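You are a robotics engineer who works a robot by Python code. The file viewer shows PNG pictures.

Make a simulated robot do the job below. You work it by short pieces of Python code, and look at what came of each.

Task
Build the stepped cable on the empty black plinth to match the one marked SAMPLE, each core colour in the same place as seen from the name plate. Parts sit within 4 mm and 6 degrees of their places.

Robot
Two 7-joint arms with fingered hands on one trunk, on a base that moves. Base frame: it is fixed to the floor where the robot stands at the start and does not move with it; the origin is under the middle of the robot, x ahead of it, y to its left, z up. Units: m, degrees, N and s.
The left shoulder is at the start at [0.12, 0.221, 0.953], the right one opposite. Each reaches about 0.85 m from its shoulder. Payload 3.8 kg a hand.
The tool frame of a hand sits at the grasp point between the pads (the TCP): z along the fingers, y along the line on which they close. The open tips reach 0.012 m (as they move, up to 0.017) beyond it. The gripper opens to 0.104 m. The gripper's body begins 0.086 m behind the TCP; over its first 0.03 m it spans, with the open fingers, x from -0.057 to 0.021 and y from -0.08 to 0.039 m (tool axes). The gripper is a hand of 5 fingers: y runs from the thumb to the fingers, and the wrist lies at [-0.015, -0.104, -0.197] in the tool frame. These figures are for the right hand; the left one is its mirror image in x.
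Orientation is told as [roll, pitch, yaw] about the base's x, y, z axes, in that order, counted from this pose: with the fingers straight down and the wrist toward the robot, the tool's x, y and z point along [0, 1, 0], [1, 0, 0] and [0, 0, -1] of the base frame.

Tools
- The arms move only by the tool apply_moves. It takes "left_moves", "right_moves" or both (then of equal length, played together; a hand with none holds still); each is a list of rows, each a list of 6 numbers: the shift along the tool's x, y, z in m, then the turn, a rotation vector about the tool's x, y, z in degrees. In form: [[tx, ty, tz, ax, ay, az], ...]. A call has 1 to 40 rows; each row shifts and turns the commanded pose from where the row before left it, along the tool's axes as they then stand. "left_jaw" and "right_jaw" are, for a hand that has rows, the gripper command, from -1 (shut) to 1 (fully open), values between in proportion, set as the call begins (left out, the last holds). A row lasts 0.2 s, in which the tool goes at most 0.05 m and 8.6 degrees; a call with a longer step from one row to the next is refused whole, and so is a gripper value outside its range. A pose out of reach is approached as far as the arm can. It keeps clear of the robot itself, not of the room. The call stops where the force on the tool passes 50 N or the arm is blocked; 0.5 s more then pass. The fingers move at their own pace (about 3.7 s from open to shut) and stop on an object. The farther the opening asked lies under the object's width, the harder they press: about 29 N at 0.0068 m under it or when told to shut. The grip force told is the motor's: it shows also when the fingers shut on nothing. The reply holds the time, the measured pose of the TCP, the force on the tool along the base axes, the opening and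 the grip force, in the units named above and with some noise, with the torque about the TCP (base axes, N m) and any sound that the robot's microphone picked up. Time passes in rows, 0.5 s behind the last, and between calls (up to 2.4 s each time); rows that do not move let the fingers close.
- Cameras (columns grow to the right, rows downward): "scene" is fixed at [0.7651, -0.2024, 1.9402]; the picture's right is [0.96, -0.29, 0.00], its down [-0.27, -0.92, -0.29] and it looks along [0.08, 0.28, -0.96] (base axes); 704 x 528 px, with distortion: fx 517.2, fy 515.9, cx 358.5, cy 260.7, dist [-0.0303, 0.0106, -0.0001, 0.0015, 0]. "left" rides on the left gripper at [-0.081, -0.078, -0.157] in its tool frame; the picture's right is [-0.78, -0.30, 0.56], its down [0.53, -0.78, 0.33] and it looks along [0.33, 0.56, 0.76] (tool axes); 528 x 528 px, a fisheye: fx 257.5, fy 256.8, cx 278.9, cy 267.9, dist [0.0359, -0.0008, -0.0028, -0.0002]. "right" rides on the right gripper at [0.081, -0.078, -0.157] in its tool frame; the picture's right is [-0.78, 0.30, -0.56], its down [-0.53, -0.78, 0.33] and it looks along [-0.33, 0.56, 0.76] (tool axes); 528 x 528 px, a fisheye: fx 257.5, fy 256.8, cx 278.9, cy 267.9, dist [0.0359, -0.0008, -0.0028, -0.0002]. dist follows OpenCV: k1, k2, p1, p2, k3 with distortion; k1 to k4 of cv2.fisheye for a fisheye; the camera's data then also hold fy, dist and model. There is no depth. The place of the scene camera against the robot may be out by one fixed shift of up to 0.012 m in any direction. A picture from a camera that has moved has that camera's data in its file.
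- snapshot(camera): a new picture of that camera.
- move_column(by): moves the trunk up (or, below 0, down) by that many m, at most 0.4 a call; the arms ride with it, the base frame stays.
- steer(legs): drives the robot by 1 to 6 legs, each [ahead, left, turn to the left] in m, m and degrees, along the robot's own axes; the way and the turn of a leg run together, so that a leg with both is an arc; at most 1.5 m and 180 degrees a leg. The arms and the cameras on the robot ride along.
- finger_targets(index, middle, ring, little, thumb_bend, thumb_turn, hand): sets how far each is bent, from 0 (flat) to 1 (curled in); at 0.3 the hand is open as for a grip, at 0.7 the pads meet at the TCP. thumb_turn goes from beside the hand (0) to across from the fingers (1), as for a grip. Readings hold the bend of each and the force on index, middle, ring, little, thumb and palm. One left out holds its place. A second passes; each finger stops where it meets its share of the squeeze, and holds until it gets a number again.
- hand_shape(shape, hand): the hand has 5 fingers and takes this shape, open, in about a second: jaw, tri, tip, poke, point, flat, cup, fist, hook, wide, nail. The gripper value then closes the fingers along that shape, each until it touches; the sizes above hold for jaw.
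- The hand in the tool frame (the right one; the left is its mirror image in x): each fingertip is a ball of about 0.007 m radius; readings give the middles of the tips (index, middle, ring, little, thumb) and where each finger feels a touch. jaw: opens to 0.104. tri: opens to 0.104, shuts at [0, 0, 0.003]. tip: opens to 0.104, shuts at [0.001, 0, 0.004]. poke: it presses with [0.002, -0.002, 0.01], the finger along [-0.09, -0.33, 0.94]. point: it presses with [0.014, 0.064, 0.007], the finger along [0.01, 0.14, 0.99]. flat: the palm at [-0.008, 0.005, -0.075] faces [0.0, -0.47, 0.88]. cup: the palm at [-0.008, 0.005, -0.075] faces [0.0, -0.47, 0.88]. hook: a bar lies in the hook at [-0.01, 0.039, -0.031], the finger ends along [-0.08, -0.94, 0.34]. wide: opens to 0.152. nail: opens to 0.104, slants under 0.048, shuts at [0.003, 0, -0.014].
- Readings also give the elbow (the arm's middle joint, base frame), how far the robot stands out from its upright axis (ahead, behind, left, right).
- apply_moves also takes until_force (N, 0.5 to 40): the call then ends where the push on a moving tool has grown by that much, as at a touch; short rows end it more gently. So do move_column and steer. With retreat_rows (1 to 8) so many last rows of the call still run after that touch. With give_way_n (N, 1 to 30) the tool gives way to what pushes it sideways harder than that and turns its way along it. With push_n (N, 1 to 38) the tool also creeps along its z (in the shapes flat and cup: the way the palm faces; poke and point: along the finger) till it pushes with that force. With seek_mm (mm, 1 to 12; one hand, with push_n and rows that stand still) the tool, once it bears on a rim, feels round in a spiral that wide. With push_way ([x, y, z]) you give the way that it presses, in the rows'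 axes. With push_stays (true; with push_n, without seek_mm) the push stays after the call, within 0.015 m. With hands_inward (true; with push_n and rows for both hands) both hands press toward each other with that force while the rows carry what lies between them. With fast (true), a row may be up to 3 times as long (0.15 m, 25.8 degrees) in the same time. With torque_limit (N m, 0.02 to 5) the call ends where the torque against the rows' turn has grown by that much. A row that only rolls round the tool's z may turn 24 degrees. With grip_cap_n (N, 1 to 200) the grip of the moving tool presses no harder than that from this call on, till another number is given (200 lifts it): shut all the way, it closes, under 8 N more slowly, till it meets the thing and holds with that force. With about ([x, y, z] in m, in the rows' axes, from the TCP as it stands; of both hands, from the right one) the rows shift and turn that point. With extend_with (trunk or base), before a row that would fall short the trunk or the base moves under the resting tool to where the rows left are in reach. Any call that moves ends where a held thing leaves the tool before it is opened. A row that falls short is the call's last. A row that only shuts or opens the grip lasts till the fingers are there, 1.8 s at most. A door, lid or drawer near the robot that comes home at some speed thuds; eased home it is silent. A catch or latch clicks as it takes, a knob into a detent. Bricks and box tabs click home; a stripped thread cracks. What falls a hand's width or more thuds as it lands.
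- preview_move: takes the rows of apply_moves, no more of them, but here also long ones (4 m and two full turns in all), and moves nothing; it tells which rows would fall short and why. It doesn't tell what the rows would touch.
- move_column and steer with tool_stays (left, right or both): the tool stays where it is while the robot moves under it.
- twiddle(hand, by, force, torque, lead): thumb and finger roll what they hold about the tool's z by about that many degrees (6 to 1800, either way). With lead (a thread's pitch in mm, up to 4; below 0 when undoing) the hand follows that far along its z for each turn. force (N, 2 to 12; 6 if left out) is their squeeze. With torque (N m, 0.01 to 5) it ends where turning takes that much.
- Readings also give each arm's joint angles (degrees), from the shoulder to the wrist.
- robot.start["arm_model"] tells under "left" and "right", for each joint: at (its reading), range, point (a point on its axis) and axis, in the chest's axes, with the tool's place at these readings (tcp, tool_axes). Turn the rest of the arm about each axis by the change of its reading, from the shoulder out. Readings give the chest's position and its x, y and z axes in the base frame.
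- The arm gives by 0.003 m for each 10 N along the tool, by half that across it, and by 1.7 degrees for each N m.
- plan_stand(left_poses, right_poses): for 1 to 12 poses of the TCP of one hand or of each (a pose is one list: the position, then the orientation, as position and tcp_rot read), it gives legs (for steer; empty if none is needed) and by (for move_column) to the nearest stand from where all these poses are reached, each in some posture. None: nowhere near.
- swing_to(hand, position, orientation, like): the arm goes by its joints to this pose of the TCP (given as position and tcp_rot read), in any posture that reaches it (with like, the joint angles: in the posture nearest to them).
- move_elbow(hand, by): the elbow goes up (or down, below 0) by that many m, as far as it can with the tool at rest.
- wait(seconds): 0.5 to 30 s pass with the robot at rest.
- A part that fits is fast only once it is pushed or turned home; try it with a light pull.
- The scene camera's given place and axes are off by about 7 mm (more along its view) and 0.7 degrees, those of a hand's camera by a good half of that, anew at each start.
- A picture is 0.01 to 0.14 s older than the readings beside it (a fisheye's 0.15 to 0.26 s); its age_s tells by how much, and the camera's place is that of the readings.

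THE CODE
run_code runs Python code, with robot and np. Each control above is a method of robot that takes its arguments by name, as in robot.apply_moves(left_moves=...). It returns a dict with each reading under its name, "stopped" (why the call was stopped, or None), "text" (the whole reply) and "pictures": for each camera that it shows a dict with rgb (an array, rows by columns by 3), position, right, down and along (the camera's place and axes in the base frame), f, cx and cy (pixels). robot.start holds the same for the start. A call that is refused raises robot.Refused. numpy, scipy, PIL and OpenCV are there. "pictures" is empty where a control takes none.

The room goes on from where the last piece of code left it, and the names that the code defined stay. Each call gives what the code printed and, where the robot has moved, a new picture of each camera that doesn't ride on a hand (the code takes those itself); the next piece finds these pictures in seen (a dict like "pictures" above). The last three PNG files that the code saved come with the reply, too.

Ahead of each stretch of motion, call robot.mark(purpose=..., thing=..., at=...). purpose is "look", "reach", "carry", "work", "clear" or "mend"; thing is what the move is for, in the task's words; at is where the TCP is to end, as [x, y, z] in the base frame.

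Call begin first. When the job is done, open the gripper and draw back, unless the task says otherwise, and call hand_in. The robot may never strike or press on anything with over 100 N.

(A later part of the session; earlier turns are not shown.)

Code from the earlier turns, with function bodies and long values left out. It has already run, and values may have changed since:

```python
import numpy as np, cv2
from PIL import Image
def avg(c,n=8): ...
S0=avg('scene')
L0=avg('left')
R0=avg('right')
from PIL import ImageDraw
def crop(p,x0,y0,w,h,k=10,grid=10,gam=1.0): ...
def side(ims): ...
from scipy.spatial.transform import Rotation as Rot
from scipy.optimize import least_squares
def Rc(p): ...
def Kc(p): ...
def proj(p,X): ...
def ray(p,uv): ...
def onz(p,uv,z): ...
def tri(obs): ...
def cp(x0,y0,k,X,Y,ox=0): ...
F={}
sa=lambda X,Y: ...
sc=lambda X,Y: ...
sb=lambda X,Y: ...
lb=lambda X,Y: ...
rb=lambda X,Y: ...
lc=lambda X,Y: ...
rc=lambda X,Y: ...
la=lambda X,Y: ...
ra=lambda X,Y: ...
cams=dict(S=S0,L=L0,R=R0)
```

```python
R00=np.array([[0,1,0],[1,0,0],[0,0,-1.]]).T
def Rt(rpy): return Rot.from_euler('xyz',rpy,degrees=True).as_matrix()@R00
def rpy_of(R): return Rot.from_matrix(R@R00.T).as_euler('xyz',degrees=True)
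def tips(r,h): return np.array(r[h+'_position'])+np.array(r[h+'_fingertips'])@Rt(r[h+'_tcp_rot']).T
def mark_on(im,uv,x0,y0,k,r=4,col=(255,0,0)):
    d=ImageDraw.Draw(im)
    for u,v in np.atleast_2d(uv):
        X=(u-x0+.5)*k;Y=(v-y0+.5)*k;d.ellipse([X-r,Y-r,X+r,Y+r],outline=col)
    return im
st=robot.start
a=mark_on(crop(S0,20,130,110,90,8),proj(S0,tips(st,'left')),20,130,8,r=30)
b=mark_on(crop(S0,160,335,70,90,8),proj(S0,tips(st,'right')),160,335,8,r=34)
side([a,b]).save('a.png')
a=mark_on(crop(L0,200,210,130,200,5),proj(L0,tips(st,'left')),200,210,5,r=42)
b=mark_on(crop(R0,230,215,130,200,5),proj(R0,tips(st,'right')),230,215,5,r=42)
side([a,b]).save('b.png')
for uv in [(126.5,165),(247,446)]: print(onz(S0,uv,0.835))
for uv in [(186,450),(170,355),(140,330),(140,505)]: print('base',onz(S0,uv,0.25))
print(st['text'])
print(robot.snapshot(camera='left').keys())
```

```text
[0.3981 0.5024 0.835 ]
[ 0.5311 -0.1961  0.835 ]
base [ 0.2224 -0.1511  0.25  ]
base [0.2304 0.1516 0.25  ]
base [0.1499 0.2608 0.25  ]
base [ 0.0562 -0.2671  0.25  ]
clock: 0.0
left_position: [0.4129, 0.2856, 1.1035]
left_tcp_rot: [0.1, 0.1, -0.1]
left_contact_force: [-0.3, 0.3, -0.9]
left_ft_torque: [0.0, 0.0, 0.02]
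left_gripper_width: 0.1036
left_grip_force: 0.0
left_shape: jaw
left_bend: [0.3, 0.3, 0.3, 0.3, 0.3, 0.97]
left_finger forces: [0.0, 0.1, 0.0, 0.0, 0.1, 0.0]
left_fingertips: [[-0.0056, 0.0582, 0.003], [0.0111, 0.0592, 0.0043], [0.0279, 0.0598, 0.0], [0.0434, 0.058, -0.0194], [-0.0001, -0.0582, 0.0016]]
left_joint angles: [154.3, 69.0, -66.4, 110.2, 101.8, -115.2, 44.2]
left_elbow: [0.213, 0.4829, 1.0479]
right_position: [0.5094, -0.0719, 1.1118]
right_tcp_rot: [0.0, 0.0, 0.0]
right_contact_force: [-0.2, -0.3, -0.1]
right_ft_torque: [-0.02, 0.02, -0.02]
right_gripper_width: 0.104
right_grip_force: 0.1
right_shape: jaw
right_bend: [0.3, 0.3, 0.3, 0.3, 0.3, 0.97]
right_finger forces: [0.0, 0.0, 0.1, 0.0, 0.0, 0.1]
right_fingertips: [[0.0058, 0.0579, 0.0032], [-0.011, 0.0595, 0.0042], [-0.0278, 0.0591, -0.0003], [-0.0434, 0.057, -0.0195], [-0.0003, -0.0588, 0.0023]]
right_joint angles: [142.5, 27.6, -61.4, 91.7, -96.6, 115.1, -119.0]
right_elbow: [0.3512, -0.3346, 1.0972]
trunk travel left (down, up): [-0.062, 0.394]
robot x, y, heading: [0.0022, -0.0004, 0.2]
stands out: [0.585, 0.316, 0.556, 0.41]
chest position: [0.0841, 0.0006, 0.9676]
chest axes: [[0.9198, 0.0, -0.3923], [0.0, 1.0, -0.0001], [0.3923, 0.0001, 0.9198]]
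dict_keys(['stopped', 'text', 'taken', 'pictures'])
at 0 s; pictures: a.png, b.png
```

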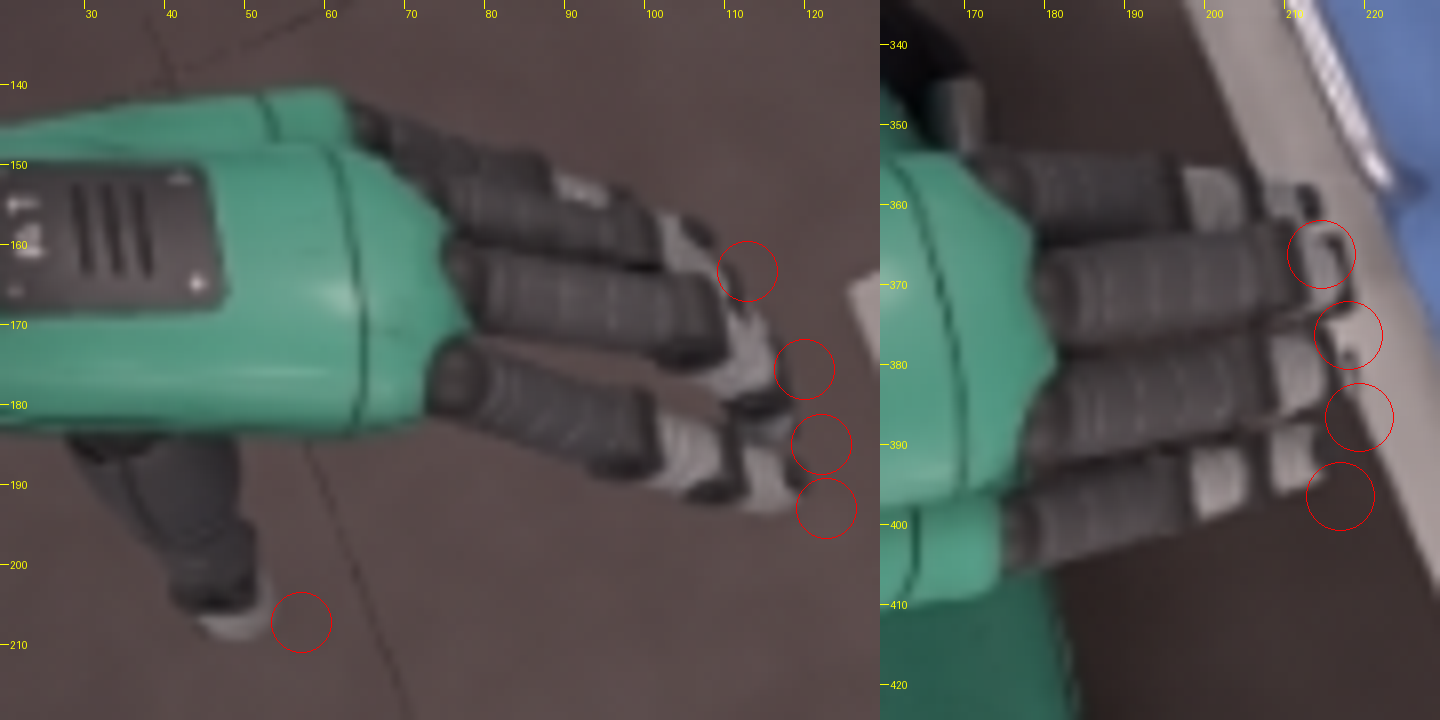

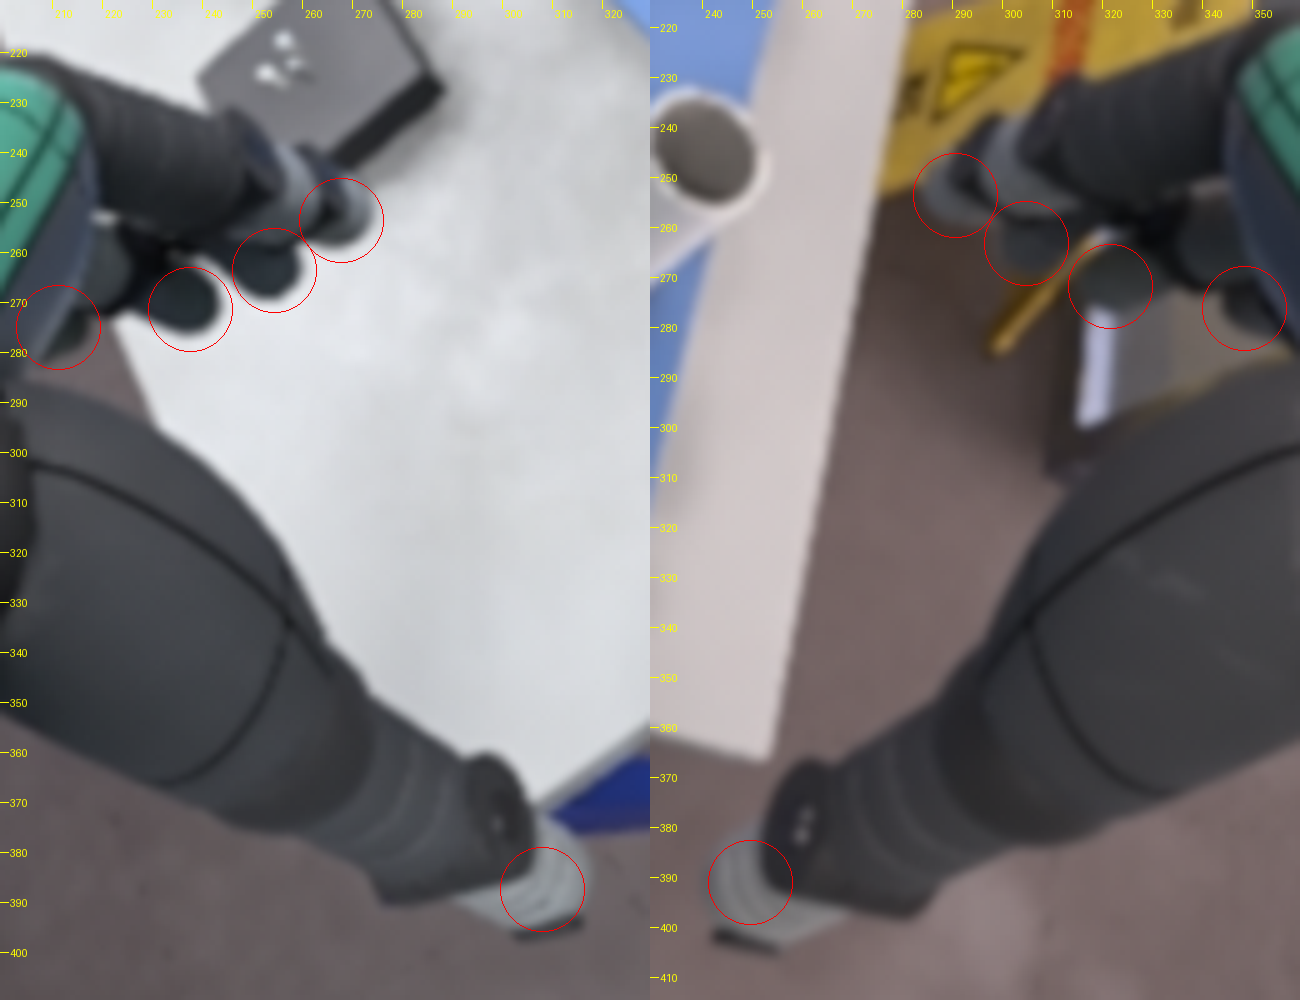

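```python
def corr(p,c):
    q=dict(p);R=Rc(p);q['position']=p['position']+R@c[:3]
    R2=R@Rot.from_rotvec(c[3:]).as_matrix();q['right'],q['down'],q['along']=R2.T;return q
views={'S':('scene',S0),'L':('left',L0),'R':('right',R0)}
known=[('S',tips(st,'left')[4],(49,205.3),1.2),('S',tips(st,'left')[0],(116,190),1.5),('S',tips(st,'right')[0],(210.5,361.7),2),('S',tips(st,'right')[1],(214.5,370.5),2),
 ('L',tips(st,'left')[0],(266.3,251.5),1),('L',tips(st,'left')[1],(253,262.3),1),('L',tips(st,'left')[2],(237,269.7),1),('L',tips(st,'left')[4],(308,386),2),
 ('R',tips(st,'right')[0],(291,252.5),1),('R',tips(st,'right')[1],(305.5,262.8),1),('R',tips(st,'right')[2],(322.5,271),1),('R',tips(st,'right')[4],(249.5,391),2)]
F['tblSW']=dict(S=np.array([247,446.3]),R=np.array([253.5,366.5]))
sig={'scene':np.r_[.009,.009,.012,[np.radians(.6)]*3],'left':np.r_[[.003]*3,[np.radians(.35)]*3],'right':np.r_[[.003]*3,[np.radians(.35)]*3]}
CC={k:np.zeros(6) for k in sig}
def BA(verbose=True):
    names=[k for k in F if len(F[k])>1]
    X0=np.array([tri([(views[c][1],uv) for c,uv in F[k].items()])[0] for k in names])
    def unpack(x): return {k:x[6*i:6*i+6] for i,k in enumerate(sig)},dict(zip(names,x[18:].reshape(-1,3)))
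    def res(x):
        C,P=unpack(x);V={k:corr(p,C[c]) for k,(c,p) in views.items()}
        r=[C[k]/sig[k] for k in sig]
        for k in names:
            for c,uv in F[k].items(): r.append((proj(V[c],P[k])[0]-uv)/.35)
        for c,X,uv,s in known: r.append((proj(V[c],X)[0]-uv)/s)
        for grp in (['pl_NE','pl_NW','pl_SE','pl_SW'],['pinA','pinB','pinC'],['red','yel','grn'],['pl_SWb','smpW','smpS','tblSW']):
            z=np.array([P[g][2] for g in grp]);r.append((z-z.mean())/.0003)
        return np.concatenate(r)
    s=least_squares(res,np.r_[np.zeros(18),X0.ravel()],loss='soft_l1',f_scale=2,x_scale=.001)
    C,P=unpack(s.x);CC.update(C)
    cov=np.linalg.inv(s.jac.T@s.jac);sd=np.sqrt(np.diag(cov))
    if verbose:
        for i,k in enumerate(C):print(k,C[k][:3]*1000,np.degrees(C[k][3:]),'sd',sd[6*i:6*i+3]*1000)
        V={k:corr(p,C[c]) for k,(c,p) in views.items()}
        for i,k in enumerate(names):print(k,P[k],np.round(sd[18+3*i:21+3*i]*1000,1),{c:list(np.round(proj(V[c],P[k])[0]-uv,1).tolist()) for c,uv in F[k].items()})
    return P
P=BA()
Sc=corr(S0,CC['scene'])
zt=P['red'][2]+0.017
for n,xy in dict(g=(803,180),r=(838,270),y=(903,208)).items():print(n,onz(Sc,sb(*xy),zt))
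for xy in [(140,497),(478,185),(868,540),(535,858)]:print(onz(Sc,sb(*xy),P['pl_SW'][2]))
print('orange',onz(Sc,sc(486,140),0.888))
```

```text
scene [ 0.0782 -4.4539 -6.6041] [-0.8907  0.7534  0.5697] sd [5.3323 3.8321 4.8596]
left [-0.9188  0.3885 -2.5219] [-0.2373  0.5389 -0.1563] sd [0.9047 0.7374 1.2703]
right [-0.9067  0.5686  1.2805] [0.0154 0.1269 0.2895] sd [0.7456 0.7069 1.2762]
pinA [0.7782 0.4023 0.8569] [3.  2.2 2.7] {'S': [-0.1, 0.2], 'L': [-0.1, 0.1], 'R': [0.1, -0.1]}
pinB [0.7888 0.3868 0.857 ] [3.1 2.1 2.7] {'S': [0.1, 0.0], 'L': [-0.0, 0.0], 'R': [-0.0, 0.0]}
pinC [0.7703 0.3858 0.857 ] [3.  2.1 2.7] {'S': [-0.1, -0.1], 'L': [0.1, 0.1], 'R': [0.2, 0.0]}
pl_NE [0.8284 0.4508 0.8403] [3.5 2.6 2.8] {'S': [0.0, 0.1], 'R': [-0.2, 0.1], 'L': [-0.2, -0.2]}
pl_NW [0.7199 0.4403 0.8403] [2.8 2.5 2.8] {'S': [0.2, 0.1], 'R': [-0.2, -0.1]}
pl_SE [0.8386 0.3438 0.8403] [3.4 2.  2.8] {'S': [-0.0, 0.2], 'L': [-0.2, 0.2], 'R': [0.1, 0.0]}
pl_SW [0.7306 0.3326 0.8403] [2.7 1.8 2.8] {'S': [0.1, -0.1], 'L': [0.1, -0.0], 'R': [-0.1, 0.0]}
pl_SWb [0.7302 0.3323 0.8201] [2.8 2.  3.1] {'S': [0.2, -0.3], 'L': [0.6, 0.1], 'R': [-0.1, -0.1]}
red [0.8137 0.0185 0.9681] [2.4 1.  1.8] {'S': [-0.1, -0.1], 'L': [0.0, -0.2], 'R': [-0.0, 0.0]}
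yel [0.7251 0.0021 0.9682] [1.9 0.9 1.8] {'S': [0.2, 0.1], 'L': [0.1, -0.2], 'R': [-0.4, -0.1]}
grn [ 0.6358 -0.0142  0.9682] [1.5 0.8 1.8] {'S': [0.1, -0.1], 'L': [-0.1, 0.1], 'R': [0.0, 0.1]}
wht [ 0.679  -0.063   0.9208] [1.8 1.1 2.2] {'S': [-0.1, 0.3], 'L': [-0.2, -0.0], 'R': [-0.1, -0.1]}
gry [0.8822 0.0116 0.8966] [3.1 1.3 2.6] {'S': [-0.0, -0.1], 'R': [0.1, 0.1]}
traySE [ 0.9398 -0.0615  0.8276] [3.7 1.7 3. ] {'S': [0.0, -0.2], 'L': [0.2, 0.0], 'R': [0.1, 0.0]}
smpW [1.3925 0.1004 0.8201] [8.  2.4 3.2] {'S': [0.0, -0.1], 'L': [-0.1, 0.3], 'R': [0.2, 0.2]}
smpS [1.4377 0.0015 0.82  ] [8.5 2.5 3.2] {'S': [-0.0, -0.1], 'L': [0.1, -0.1], 'R': [0.1, -0.0]}
tblSW [ 0.5319 -0.211   0.82  ] [1.5 2.  3.1] {'S': [-0.3, 0.1], 'R': [0.1, -0.3]}
g [1.4582 0.0848 0.9851]
r [1.4564 0.0659 0.9851]
y [1.4739 0.0739 0.9851]
[1.3931 0.1017 0.8403]
[1.4935 0.1472 0.8403]
[1.5386 0.047  0.8403]
[1.4395 0.0025 0.8403]
orange [0.8154 0.2009 0.888 ]
at 0 s; pictures: none, as the robot has not moved
```

```python
def Rg(yaw,tilt=0):
    # left hand: tilt raises the index side (tool -x); wrist goes to tool +x side
    return Rot.from_euler('z',yaw,degrees=True).as_matrix()@Rot.from_euler('x',-tilt,degrees=True).as_matrix()@R00
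print(Rg(0,40))
def pose(p,yaw,tilt=0): return list(map(float,p))+list(map(float,rpy_of(Rg(yaw,tilt))))
PL=np.array([.7793,.3917])
poses=[pose([.636,-.014,.955],-20),pose([.8137,.0185,.955],-25),pose([*PL,.97],15),pose([*PL,.97],-56),pose([*PL,1.02],-56),
 pose([.679,-.063,.9],-30),pose([.882,.0116,.875],-25),pose([.882,.0116,.875],-50,35),pose([.815,.2,.86],-40,40),pose([*PL,1.08],0),pose([*PL,.875],-30,40),pose([*PL,1.04],-30,40)]
print(robot.plan_stand(left_poses=poses))
for q in poses: print(np.round(q,2),robot.plan_stand(left_poses=[q])['text'])
AM=st['arm_model']
def fk(h,q,full=False):
    m=AM[h];R=np.eye(3);t=np.zeros(3);pts=[]
    for a,p0,q0,qi in zip(m['axis'],m['point'],m['at'],q):
        a=np.array(a);a=a/np.linalg.norm(a);p0=np.array(p0);pts.append(R@p0+t)
        Ri=Rot.from_rotvec(a*np.radians(qi-q0)).as_matrix()
        t=t+R@(p0-Ri@p0);R=R@Ri
    o=(R@np.array(m['tcp'])+t,R@np.array(m['tool_axes']).T)
    return o+(np.array(pts),) if full else o
Cp=np.array(st['chest position']);Cr=np.array(st['chest axes']).T
p_,R_=fk('left',st['left_joint angles']);print(Cp+Cr@p_,Cr@R_)
```

```text
[[ 0.      1.      0.    ]
 [ 0.766   0.     -0.6428]
 [-0.6428  0.     -0.766 ]]
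{'stopped': None, 'text': 'legs: [[0.15, 0.15, 0.0], [0.0, 0.0, -30.0]]\nby: 0.0', 'legs': [[0.15, 0.15, 0.0], [0.0, 0.0, -30.0]], 'by': 0.0, 'pictures': {}}
[  0.64  -0.01   0.96   0.     0.   -20.  ] legs: []
by: 0.0
[  0.81   0.02   0.96   0.     0.   -25.  ] legs: [[0.15, -0.075, 0.0]]
by: 0.0
[ 0.78  0.39  0.97  0.    0.   15.  ] legs: [[0.15, 0.0, 0.0]]
by: 0.0
[  0.78   0.39   0.97   0.     0.   -56.  ] legs: [[0.15, 0.15, 0.0], [0.0, 0.0, -15.0]]
by: 0.0
[  0.78   0.39   1.02   0.     0.   -56.  ] legs: [[0.15, 0.15, 0.0], [0.0, 0.0, -15.0]]
by: 0.1
[  0.68  -0.06   0.9    0.     0.   -30.  ] legs: [[0.075, 0.0, 0.0]]
by: 0.0
[  0.88   0.01   0.88   0.     0.   -25.  ] legs: [[0.15, 0.0, 0.0], [0.0, 0.0, -15.0]]
by: 0.0
[  0.88   0.01   0.88 -35.     0.   -50.  ] legs: [[0.15, 0.15, 0.0], [0.0, 0.0, -60.0]]
by: 0.0
[  0.82   0.2    0.86 -40.     0.   -40.  ] legs: [[0.15, 0.15, 0.0], [0.0, 0.0, -15.0]]
by: 0.0
[0.78 0.39 1.08 0.   0.   0.  ] legs: [[0.15, 0.15, 0.0]]
by: 0.1
[  0.78   0.39   0.88 -40.     0.   -30.  ] legs: [[0.15, 0.15, 0.0], [0.0, 0.0, -15.0]]
by: 0.0
[  0.78   0.39   1.04 -40.     0.   -30.  ] legs: [[0.15, 0.225, 0.0], [0.0, 0.0, -30.0]]
by: 0.0
[0.4124 0.2853 1.1042] [[-0.0005  1.     -0.0013]
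 [ 1.      0.0005 -0.0001]
 [-0.0002 -0.0013 -1.    ]]
at 0 s; pictures: scene
```

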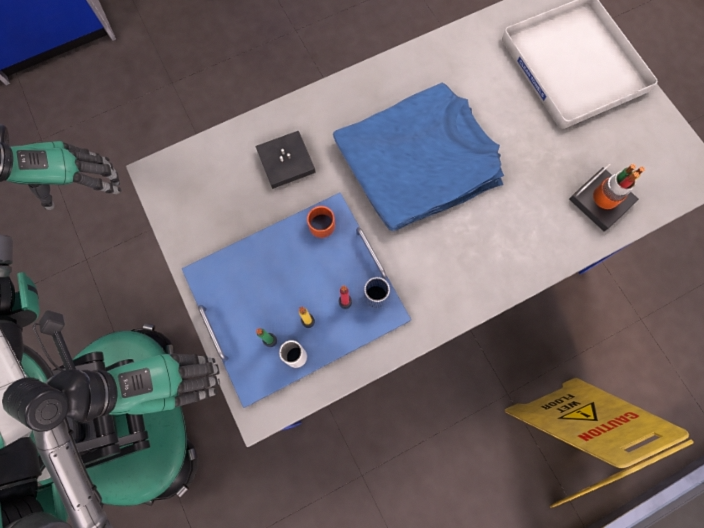

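```python
def Rg(yaw,tilt=0):
    # right hand: tilt raises the index side (tool +x)
    return Rot.from_euler('z',yaw,degrees=True).as_matrix()@Rot.from_euler('x',tilt,degrees=True).as_matrix()@R00
Lc=corr(L0,CC['left']);Rcam=corr(R0,CC['right'])
print('base',tri([(Sc,(148.5,327)),(Rcam,(33,390)),(Lc,(440,408.5))]),tri([(Sc,(191,454)),(Rcam,(160,454))]))
print('shelf',tri([(Lc,(404,341)),(Rcam,(70,324))]),tri([(Lc,(383,316)),(Rcam,(53,298))]))
print('NW corner',onz(Sc,(126.5,165),.82))
rng=np.array(AM['right']['range'])
def ik(h,p,R,Cp,Cr,q0):
    pc=Cr.T@(np.array(p)-Cp);Rch=Cr.T@R
    mid=rng.mean(1);hw=(rng[:,1]-rng[:,0])/2
    def f(q):
        a,b=fk(h,q);return np.r_[(a-pc)*1000,Rot.from_matrix(b@Rch.T).as_rotvec()*200,.5*((q-mid)/hw)**3]
    s=least_squares(f,np.clip(q0,rng[:,0]+1,rng[:,1]-1),bounds=(rng[:,0],rng[:,1]),max_nfev=60)
    return s.x,np.linalg.norm(s.fun[:6]),Cp+Cr@fk(h,s.x,True)[2][3]
tg=[([.636,-.014,.955],-10,0),([.636,-.014,1.03],-10,0),([.8137,.0185,.955],-10,0),([*PL,.97],5,0),([*PL,1.03],5,0),([*PL,.97],70,0),([*PL,1.03],70,0),
 ([.679,-.063,.9],-20,0),([.679,-.063,.9],-30,35),([.882,.0116,.875],-20,0),([.882,.0116,.875],-40,35),([.815,.2,.86],-20,40),([*PL,1.08],20,0),([*PL,1.08],0,35),([*PL,.875],0,40),([*PL,1.04],0,40)]
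for base in [(.14,.38,0),(.14,.38,10)]:
    Z=Rot.from_euler('z',base[2],degrees=True).as_matrix();cp_=np.r_[base[:2],0]+Z@Cp;cr_=Z@Cr
    print(base)
    for p,y,t in tg:
        q,e,el=ik('right',p,Rg(y,t),cp_,cr_,st['right_joint angles']);print(np.round(p,2),y,t,np.round(q),round(e,1),np.round(el,2))
```

```text
base (array([0.1543, 0.2684, 0.1443]), [array([-1.4,  0.7]), array([ 0.8, -0.3]), array([-1. , -0.1])]) (array([ 0.2656, -0.1965,  0.4464]), [array([-12.9,   7. ]), array([  1.1, -11.9])])
shelf (array([0.4687, 0.2765, 0.0939]), [array([1.7, 1. ]), array([-0. , -2.2])]) (array([0.4948, 0.259 , 0.5472]), [array([6.2, 2.7]), array([-0.6, -7.4])])
NW corner [0.4109 0.495  0.82  ]
(0.14, 0.38, 0)
[ 0.64 -0.01  0.96] -10 0 [  88.   90.  -28.  117.  -95.   93. -145.] 0.0 [ 0.29 -0.13  0.97]
[ 0.64 -0.01  1.03] -10 0 [ 131.   79.  -59.  106.  -96.  105. -148.] 0.0 [ 0.33 -0.12  0.99]
[0.81 0.02 0.96] -10 0 [ 130.   59.  -80.   81. -104.   84. -149.] 0.0 [ 0.43 -0.07  1.01]
[0.78 0.39 0.97] 5 0 [ 138.   19.  -86.   80. -100.   85. -123.] 0.0 [0.52 0.09 1.07]
[0.78 0.39 1.03] 5 0 [ 142.   15.  -84.   71.  -97.   89. -128.] 0.0 [0.51 0.11 1.1 ]
[0.78 0.39 0.97] 70 0 [ 123.   26.  -70.   86.  -90.   75. -172.] 66.8 [0.53 0.05 1.01]
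[0.78 0.39 1.03] 70 0 [ 126.   23.  -63.   80.  -90.   82. -172.] 72.8 [0.53 0.07 1.03]
[ 0.68 -0.06  0.9 ] -20 0 [  85.   90.  -37.  111. -105.   85. -141.] 0.0 [ 0.29 -0.13  0.96]
[ 0.68 -0.06  0.9 ] -30 35 [  88.  109.  -54.  112.  -76.   49. -132.] 0.0 [ 0.2  -0.12  1.  ]
[0.88 0.01 0.88] -20 0 [ 123.   50.  -85.   68. -112.   75. -141.] 0.0 [ 0.47 -0.04  0.99]
[0.88 0.01 0.88] -40 35 [ 110.   65.  -74.   85. -112.   58. -106.] 0.0 [ 0.41 -0.09  0.95]
[0.82 0.2  0.86] -20 40 [ 103.   64.  -70.  108. -113.   54.  -98.] 0.0 [ 0.41 -0.09  0.93]
[0.78 0.39 1.08] 20 0 [ 144.   13.  -78.   60.  -92.   89. -149.] 0.0 [0.51 0.12 1.11]
[0.78 0.39 1.08] 0 35 [ 131.   28.  -66.   81.  -95.   77. -111.] 0.0 [0.51 0.05 1.05]
[0.78 0.39 0.88] 0 40 [ 111.   42.  -77.  104. -110.   53.  -99.] 0.0 [ 0.5  -0.02  0.95]
[0.78 0.39 1.04] 0 40 [ 125.   34.  -67.   89.  -96.   70. -107.] 0.0 [0.51 0.02 1.02]
(0.14, 0.38, 10)
[ 0.64 -0.01  0.96] -10 0 [ 103.  112.  -45.  120.  -87.   86. -150.] 0.0 [ 0.26 -0.11  0.99]
[ 0.64 -0.01  1.03] -10 0 [  94.   99.  -22.  109.  -90.  104. -151.] 0.0 [ 0.32 -0.11  0.99]
[0.81 0.02 0.96] -10 0 [ 125.   75.  -71.   89. -107.   89. -150.] 0.0 [ 0.44 -0.07  0.98]
[0.78 0.39 0.97] 5 0 [ 138.   35.  -86.   92. -102.   90. -119.] 0.0 [0.55 0.08 1.06]
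[0.78 0.39 1.03] 5 0 [ 143.   31.  -84.   83.  -98.   94. -124.] 0.0 [0.54 0.1  1.09]
[0.78 0.39 0.97] 70 0 [ 119.   40.  -63.   92.  -90.   82. -172.] 56.3 [0.56 0.06 0.99]
[0.78 0.39 1.03] 70 0 [ 122.   35.  -57.   86.  -90.   89. -172.] 60.7 [0.57 0.08 1.01]
[ 0.68 -0.06  0.9 ] -20 0 [  96.  112.  -52.  114.  -96.   77. -144.] 0.0 [ 0.27 -0.11  1.  ]
[ 0.68 -0.06  0.9 ] -30 35 [ 113.  123.  -73.  113.  -78.   57. -138.] 0.0 [ 0.21 -0.1   0.96]
[0.88 0.01 0.88] -20 0 [ 122.   68.  -82.   78. -114.   78. -141.] 0.0 [ 0.47 -0.05  0.98]
[0.88 0.01 0.88] -40 35 [  97.   83.  -60.   92. -110.   58. -107.] 0.0 [ 0.41 -0.09  0.95]
[0.82 0.2  0.86] -20 40 [  90.   83.  -57.  115. -110.   52.  -99.] 0.0 [ 0.41 -0.09  0.94]
[0.78 0.39 1.08] 20 0 [ 144.   29.  -78.   74.  -93.   93. -144.] 0.0 [0.54 0.11 1.1 ]
[0.78 0.39 1.08] 0 35 [ 132.   44.  -66.   91.  -94.   80. -108.] 0.0 [0.54 0.04 1.04]
[0.78 0.39 0.88] 0 40 [ 106.   60.  -71.  114. -110.   55.  -98.] 0.0 [ 0.51 -0.02  0.94]
[0.78 0.39 1.04] 0 40 [ 121.   49.  -62.   99.  -97.   74. -104.] 0.0 [0.54 0.02 1.  ]
at 0 s; pictures: none, as the robot has not moved
```

```python
def RgL(yaw,tilt=0): return Rg(yaw,-tilt)
tgL=[([.636,-.014,.955],-40,0),([.636,-.014,1.03],-40,0),([.8137,.0185,.955],-40,0),([*PL,.97],15,0),([*PL,1.03],15,0),([*PL,.97],-56,0),([*PL,1.03],-56,0),([*PL,1.03],-75,0),
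 ([.679,-.063,.9],-40,0),([.679,-.063,.9],-20,35),([.882,.0116,.875],-30,0),([.882,.0116,.875],0,35),([.815,.2,.86],0,40),([*PL,1.08],0,0),([*PL,1.08],10,35),([*PL,.875],10,40),([*PL,1.04],10,40)]
for base in [(.17,.1,0),(.16,.15,-15)]:
    Z=Rot.from_euler('z',base[2],degrees=True).as_matrix();cp_=np.r_[base[:2],0]+Z@Cp;cr_=Z@Cr
    print(base)
    for p,y,t in tgL:
        q,e,el=ik('left',p,RgL(y,t),cp_,cr_,st['left_joint angles']);print(np.round(p,2),y,t,np.round(q),round(e,1),np.round(el,2))
for base in [(.14,.38,0),(.12,.5,0),(.15,.25,10),(.15,.25,20),(.16,.15,25)]:
    Z=Rot.from_euler('z',base[2],degrees=True).as_matrix();cp_=np.r_[base[:2],0]+Z@Cp;cr_=Z@Cr
    print('right',base)
    for p,y,t in [([*PL,.97],-56,0),([*PL,1.03],-56,0),([*PL,.97],64,0),([*PL,1.03],64,0),([.882,.0116,.875],-50,35)]:
        q,e,el=ik('right',p,Rg(y,t),cp_,cr_,st['right_joint angles']);print(np.round(p,2),y,t,np.round(q),round(e,1),np.round(el,2))
```

```text
(0.17, 0.1, 0)
[ 0.64 -0.01  0.96] -40 0 [132.  17. -74. 105.  85. -82.  52.] 0.0 [0.56 0.38 1.05]
[ 0.64 -0.01  1.03] -40 0 [139.  13. -69.  94.  91. -88.  46.] 0.0 [0.55 0.36 1.09]
[0.81 0.02 0.96] -40 0 [127.  11. -74.  70.  84. -77.  21.] 0.0 [0.57 0.35 1.03]
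[0.78 0.39 0.97] 15 0 [131.  60. -76. 100.  74. -95.  50.] 0.0 [0.45 0.56 1.01]
[0.78 0.39 1.03] 15 0 [ 139.   55.  -77.   91.   77. -100.   47.] 0.0 [0.46 0.54 1.04]
[0.78 0.39 0.97] -56 0 [122.  58. -65.  78. 108. -91. -29.] 0.0 [0.46 0.56 0.99]
[0.78 0.39 1.03] -56 0 [131.  52. -67.  68. 109. -97. -30.] 0.0 [0.48 0.54 1.03]
[0.78 0.39 1.03] -75 0 [ 134.   46.  -72.   55.  117. -105.  -50.] 0.0 [0.5  0.51 1.04]
[ 0.68 -0.06  0.9 ] -40 0 [126.   8. -79.  95.  76. -77.  49.] 0.0 [0.57 0.34 1.02]
[ 0.68 -0.06  0.9 ] -20 35 [111.  21. -72. 107.  70. -64.  80.] 0.0 [0.57 0.4  0.95]
[0.88 0.01 0.88] -30 0 [119.   3. -76.  55.  72. -71.  23.] 0.0 [0.58 0.31 0.99]
[0.88 0.01 0.88] 0 35 [110.  18. -73.  76.  67. -58.  71.] 0.0 [0.58 0.39 0.95]
[0.82 0.2  0.86] 0 40 [ 98.  56. -63. 106.  79. -54.  62.] 0.0 [0.47 0.55 0.92]
[0.78 0.39 1.08] 0 0 [ 141.   52.  -72.   81.   83. -100.   28.] 0.0 [0.47 0.53 1.06]
[0.78 0.39 1.08] 10 35 [124.  64. -55.  87.  94. -86.  49.] 0.0 [0.44 0.57 1.  ]
[0.78 0.39 0.88] 10 40 [ 83.  84. -47. 108.  98. -51.  45.] 0.0 [0.35 0.61 0.94]
[0.78 0.39 1.04] 10 40 [112.  70. -49.  94.  97. -78.  50.] 0.0 [0.41 0.59 0.97]
(0.16, 0.15, -15)
[ 0.64 -0.01  0.96] -40 0 [134.  28. -76. 110.  84. -86.  59.] 0.0 [0.61 0.38 1.05]
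[ 0.64 -0.01  1.03] -40 0 [140.  24. -72.  99.  90. -92.  53.] 0.0 [0.59 0.36 1.09]
[0.81 0.02 0.96] -40 0 [125.  27. -73.  80.  79. -81.  28.] 0.0 [0.62 0.37 1.02]
[0.78 0.39 0.97] 15 0 [ 127.   77.  -68.  110.   72. -104.   54.] 0.0 [0.49 0.58 0.98]
[0.78 0.39 1.03] 15 0 [ 138.   71.  -71.  101.   74. -110.   50.] 0.0 [0.51 0.56 1.01]
[0.78 0.39 0.97] -56 0 [115.  78. -56.  91. 108. -93. -22.] 0.0 [0.49 0.58 0.97]
[0.78 0.39 1.03] -56 0 [ 129.   71.  -61.   81.  107. -101.  -21.] 0.0 [0.51 0.56 1.  ]
[0.78 0.39 1.03] -75 0 [ 133.   67.  -67.   71.  115. -106.  -40.] 0.0 [0.52 0.55 1.01]
[ 0.68 -0.06  0.9 ] -40 0 [126.  21. -80. 100.  74. -81.  56.] 0.0 [0.62 0.34 1.02]
[ 0.68 -0.06  0.9 ] -20 35 [119.  36. -79. 113.  70. -62.  90.] 0.0 [0.61 0.41 0.98]
[0.88 0.01 0.88] -30 0 [118.  22. -76.  69.  69. -74.  32.] 0.0 [0.63 0.34 0.98]
[0.88 0.01 0.88] 0 35 [109.  36. -72.  87.  62. -62.  80.] 0.0 [0.62 0.41 0.94]
[0.82 0.2  0.86] 0 40 [ 95.  77. -62. 116.  78. -50.  71.] 0.0 [0.49 0.58 0.94]
[0.78 0.39 1.08] 0 0 [ 142.   67.  -68.   91.   79. -109.   33.] 0.0 [0.51 0.55 1.03]
[0.78 0.39 1.08] 10 35 [118.  81. -44.  97.  93. -91.  54.] 0.0 [0.47 0.59 0.98]
[0.78 0.39 0.88] 10 40 [101. 109. -69. 118. 103. -44.  48.] 0.0 [0.35 0.63 0.98]
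[0.78 0.39 1.04] 10 40 [ 91.  94. -29. 104. 103. -75.  54.] 0.0 [0.42 0.61 0.98]
right (0.14, 0.38, 0)
[0.78 0.39 0.97] -56 0 [ 147.   -6. -106.   51.  -88.  108.  -78.] 0.0 [0.5  0.22 1.11]
[0.78 0.39 1.03] -56 0 [ 149.  -13. -103.   34.  -91.  113.  -89.] 0.0 [0.49 0.25 1.11]
[0.78 0.39 0.97] 64 0 [ 124.   25.  -70.   83.  -90.   76. -172.] 48.6 [0.53 0.06 1.01]
[0.78 0.39 1.03] 64 0 [ 127.   22.  -64.   77.  -90.   83. -172.] 55.0 [0.53 0.08 1.03]
[0.88 0.01 0.88] -50 35 [ 113.   64.  -77.   88. -121.   63.  -90.] 0.0 [ 0.41 -0.09  0.96]
right (0.12, 0.5, 0)
[0.78 0.39 0.97] -56 0 [ 148.   14. -107.   67.  -93.  105.  -81.] 0.0 [0.48 0.24 1.11]
[0.78 0.39 1.03] -56 0 [ 152.    9. -106.   56.  -92.  109.  -89.] 0.0 [0.47 0.26 1.13]
[0.78 0.39 0.97] 64 0 [ 122.   41.  -69.   91.  -90.   77. -172.] 80.8 [0.48 0.11 1.  ]
[0.78 0.39 1.03] 64 0 [ 124.   36.  -61.   84.  -90.   85. -172.] 85.9 [0.48 0.13 1.01]
[0.88 0.01 0.88] -50 35 [ 113.   63.  -76.   66. -109.   55. -114.] 0.0 [0.4  0.03 0.96]
right (0.15, 0.25, 10)
[0.78 0.39 0.97] -56 0 [ 142.  -20. -104.   27.  -94.  115.  -80.] 0.0 [0.52 0.22 1.07]
[0.78 0.39 1.03] -56 0 [ 148.  -23. -108.   18.  -90.  115.  -87.] 13.1 [0.5  0.23 1.09]
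[0.78 0.39 0.97] 64 0 [ 125.   20.  -71.   76.  -90.   77. -172.] 18.3 [0.59 0.03 1.02]
[0.78 0.39 1.03] 64 0 [ 130.   17.  -67.   69.  -90.   82. -172.] 26.1 [0.59 0.04 1.05]
[0.88 0.01 0.88] -50 35 [ 112.   72.  -76.  106. -128.   75.  -72.] 0.0 [ 0.47 -0.19  0.96]
right (0.15, 0.25, 20)
[0.78 0.39 0.97] -56 0 [ 150.    2. -114.   56.  -81.  113.  -66.] 0.0 [0.56 0.18 1.12]
[0.78 0.39 1.03] -56 0 [ 155.   -5. -122.   41.  -75.  115.  -77.] 0.0 [0.53 0.21 1.13]
[0.78 0.39 0.97] 64 0 [ 123.   36.  -67.   84.  -90.   82. -172.] 6.2 [0.62 0.03 1.01]
[0.78 0.39 1.03] 64 0 [ 128.   31.  -64.   77.  -90.   88. -172.] 12.5 [0.62 0.05 1.03]
[0.88 0.01 0.88] -50 35 [  70.   92.  -34.  113. -125.   72.  -73.] 0.0 [ 0.46 -0.18  0.96]
right (0.16, 0.15, 25)
[0.78 0.39 0.97] -56 0 [ 143.  -19. -131.   20.  -70.  115.  -77.] 0.0 [0.53 0.21 1.07]
[0.78 0.39 1.03] -56 0 [ 149.  -22. -147.   14.  -55.  115.  -84.] 15.4 [0.52 0.21 1.09]
[0.78 0.39 0.97] 64 0 [ 128.   28.  -75.   75.  -89.   78. -169.] 0.0 [0.65 0.01 1.03]
[0.78 0.39 1.03] 64 0 [ 132.   22.  -69.   66.  -90.   85. -172.] 1.3 [0.64 0.03 1.05]
[0.88 0.01 0.88] -50 35 [  96.   87.  -59.  120. -130.   84.  -63.] 0.0 [ 0.52 -0.24  0.95]
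at 0 s; pictures: none, as the robot has not moved
```

```python
print('cabinet',onz(Sc,(115,40),0),onz(Sc,(6,83),0))
robot.mark(purpose='reach',thing='stand between the parts and the empty plinth',at=[0.634,0.388,1.11])
r=robot.steer(legs=[[0.125,0.46,0]])
print(r['text'])
S1=avg('scene');L1=avg('left');R1=avg('right')
Image.fromarray(L1['rgb']).resize((1056,1056),Image.LANCZOS).save('a.png')
Image.fromarray(R1['rgb']).resize((1056,1056),Image.LANCZOS).save('b.png')
```

```text
cabinet [0.2114 1.6308 0.    ] [-0.2867  1.5536  0.    ]
clock: 3.2
left_position: [0.537, 0.7461, 1.1056]
left_tcp_rot: [0.0, 0.2, 0.0]
left_contact_force: [0.5, 0.5, 0.1]
left_ft_torque: [0.01, -0.03, -0.02]
left_gripper_width: 0.1036
left_grip_force: 0.0
left_shape: jaw
left_bend: [0.3, 0.3, 0.3, 0.3, 0.3, 0.97]
left_finger forces: [0.0, 0.0, 0.0, 0.0, 0.0, 0.0]
left_fingertips: [[-0.0056, 0.0582, 0.003], [0.0111, 0.0592, 0.0043], [0.0279, 0.0598, 0.0], [0.0434, 0.058, -0.0194], [-0.0001, -0.0582, 0.0016]]
left_joint angles: [154.3, 69.0, -66.4, 110.1, 101.8, -115.2, 44.2]
left_elbow: [0.3373, 0.9414, 1.0469]
right_position: [0.6328, 0.3907, 1.1108]
right_tcp_rot: [0.0, 0.1, 0.0]
right_contact_force: [-0.1, -0.2, -0.3]
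right_ft_torque: [0.01, -0.02, 0.01]
right_gripper_width: 0.104
right_grip_force: 0.0
right_shape: jaw
right_bend: [0.3, 0.3, 0.3, 0.3, 0.3, 0.97]
right_finger forces: [0.0, 0.1, 0.0, 0.0, 0.1, 0.0]
right_fingertips: [[0.0058, 0.0579, 0.0032], [-0.011, 0.0595, 0.0042], [-0.0278, 0.0591, -0.0003], [-0.0434, 0.057, -0.0195], [-0.0003, -0.0588, 0.0023]]
right_joint angles: [142.5, 27.6, -61.4, 91.7, -96.6, 115.1, -119.0]
right_elbow: [0.4733, 0.1279, 1.0965]
trunk travel left (down, up): [-0.062, 0.394]
robot x, y, heading: [0.1219, 0.4631, 0.1]
stands out: [0.585, 0.366, 0.557, 0.41]
chest position: [0.2081, 0.4616, 0.9683]
chest axes: [[0.9197, 0.0, -0.3926], [-0.0003, 1.0, -0.0007], [0.3926, 0.0007, 0.9197]]
at 3 s; pictures: scene, a.png, b.png
```

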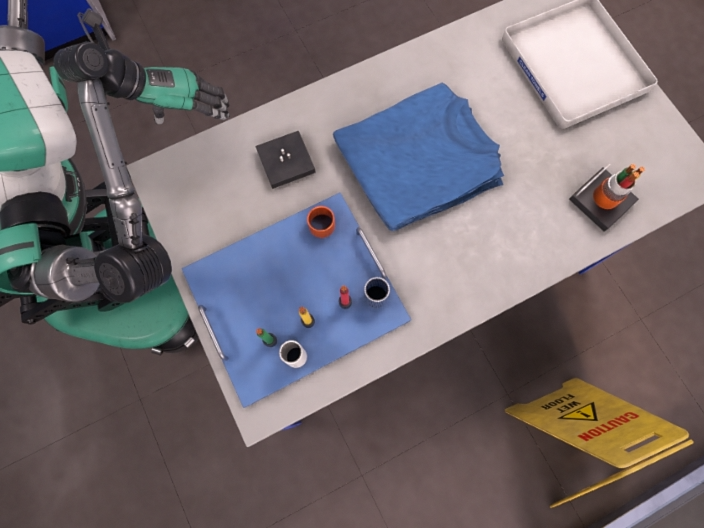

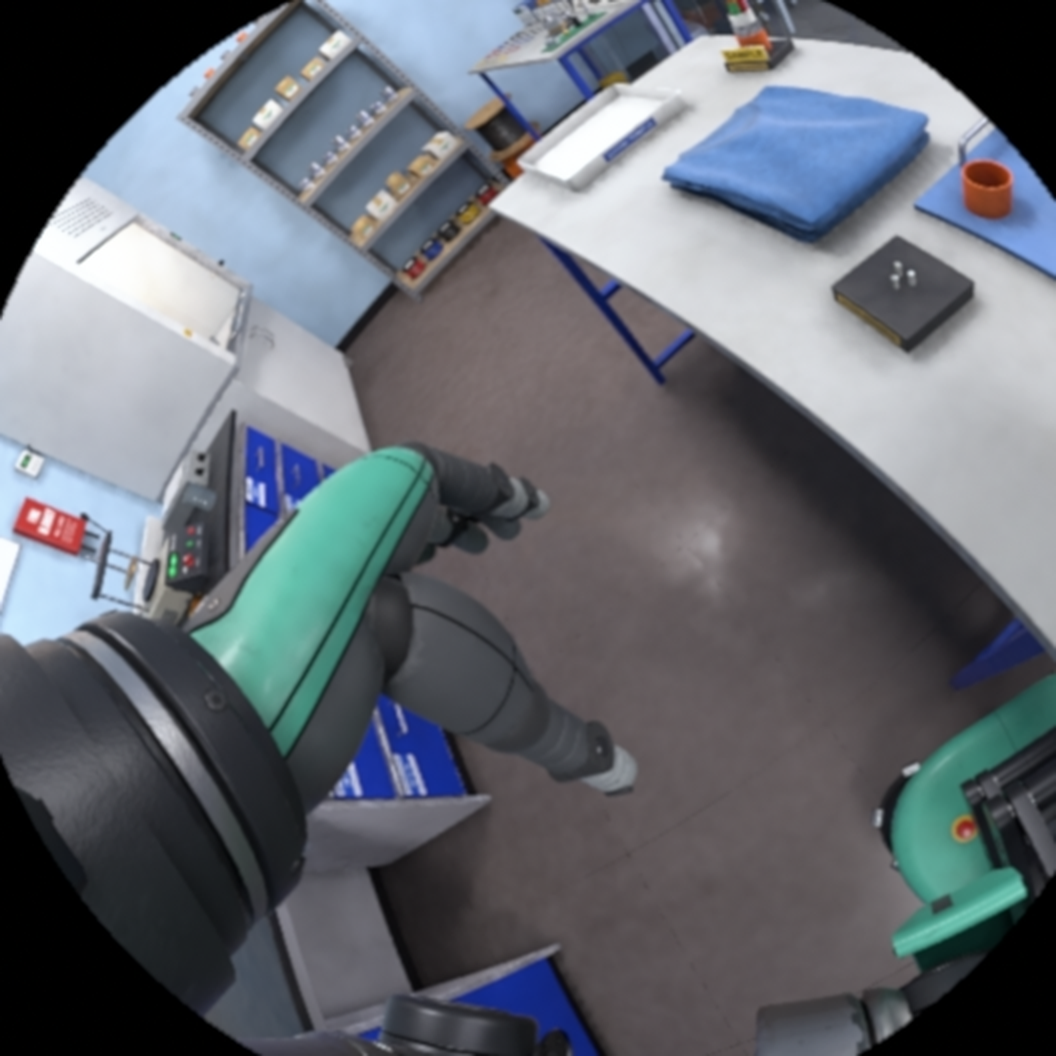

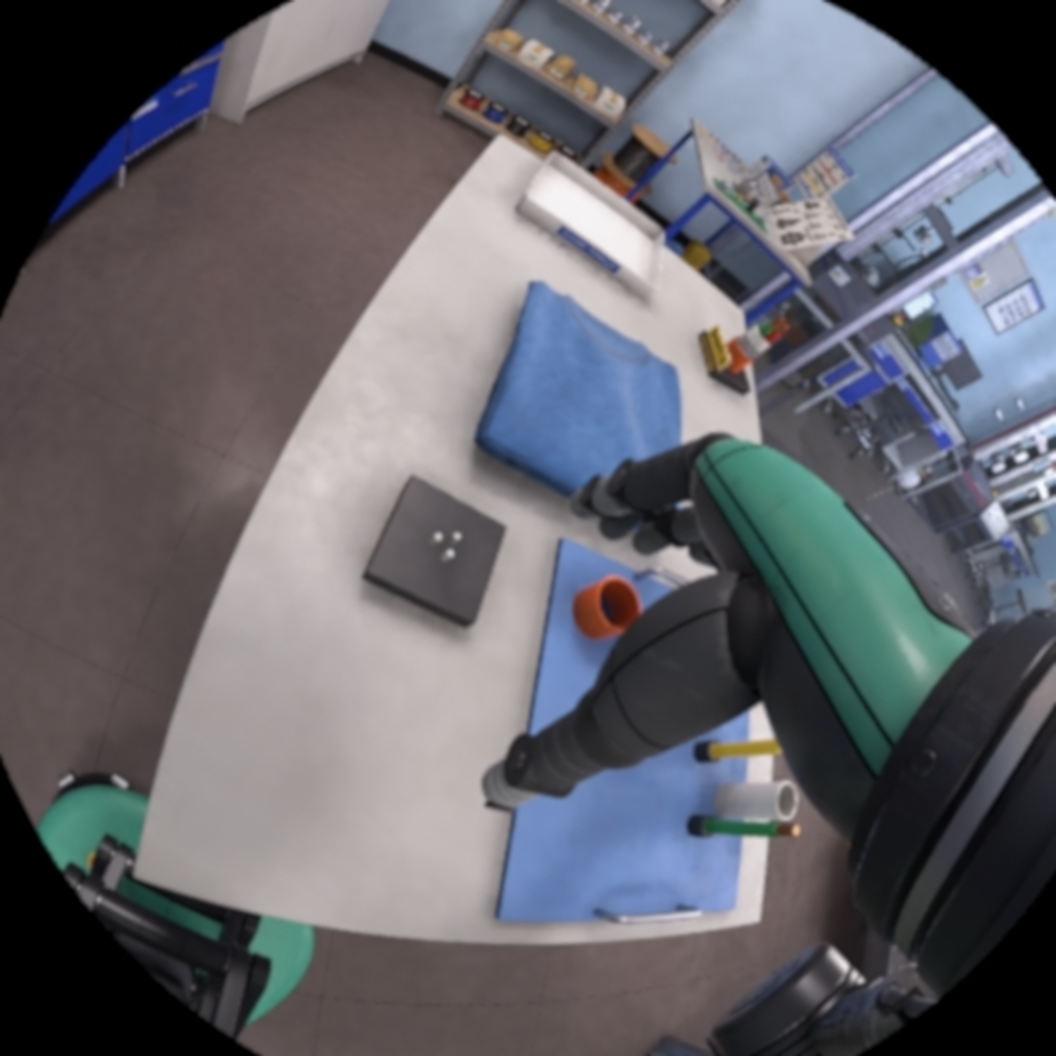

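```python
r1=r
side([crop(L1,410,110,84,72,9,gam=.7),crop(R1,175,232,84,86,9,gam=.7)]).save('a.png')
side([crop(L1,350,0,56,46,12,gam=.8),crop(R1,345,150,56,52,12,gam=.8)]).save('b.png')
side([crop(R1,335,360,75,110,8),crop(R1,278,280,50,50,8),crop(S1,145,80,95,55,6)]).save('c.png')
ps=[robot.snapshot(camera='right')['pictures']['right'] for _ in range(6)]
print(np.array([p['position'] for p in ps]),np.array([p['along'] for p in ps]))
```

```text
[[0.5564 0.4714 1.2679]
 [0.5564 0.4714 1.2679]
 [0.5564 0.4714 1.2679]
 [0.5564 0.4714 1.2679]
 [0.5564 0.4714 1.2679]
 [0.5564 0.4714 1.2679]] [[ 0.5544 -0.3343 -0.7621]
 [ 0.5544 -0.3343 -0.7621]
 [ 0.5544 -0.3343 -0.7621]
 [ 0.5544 -0.3343 -0.7621]
 [ 0.5544 -0.3343 -0.7621]
 [ 0.5544 -0.3343 -0.7621]]
at 3 s; pictures: a.png, b.png, c.png
```

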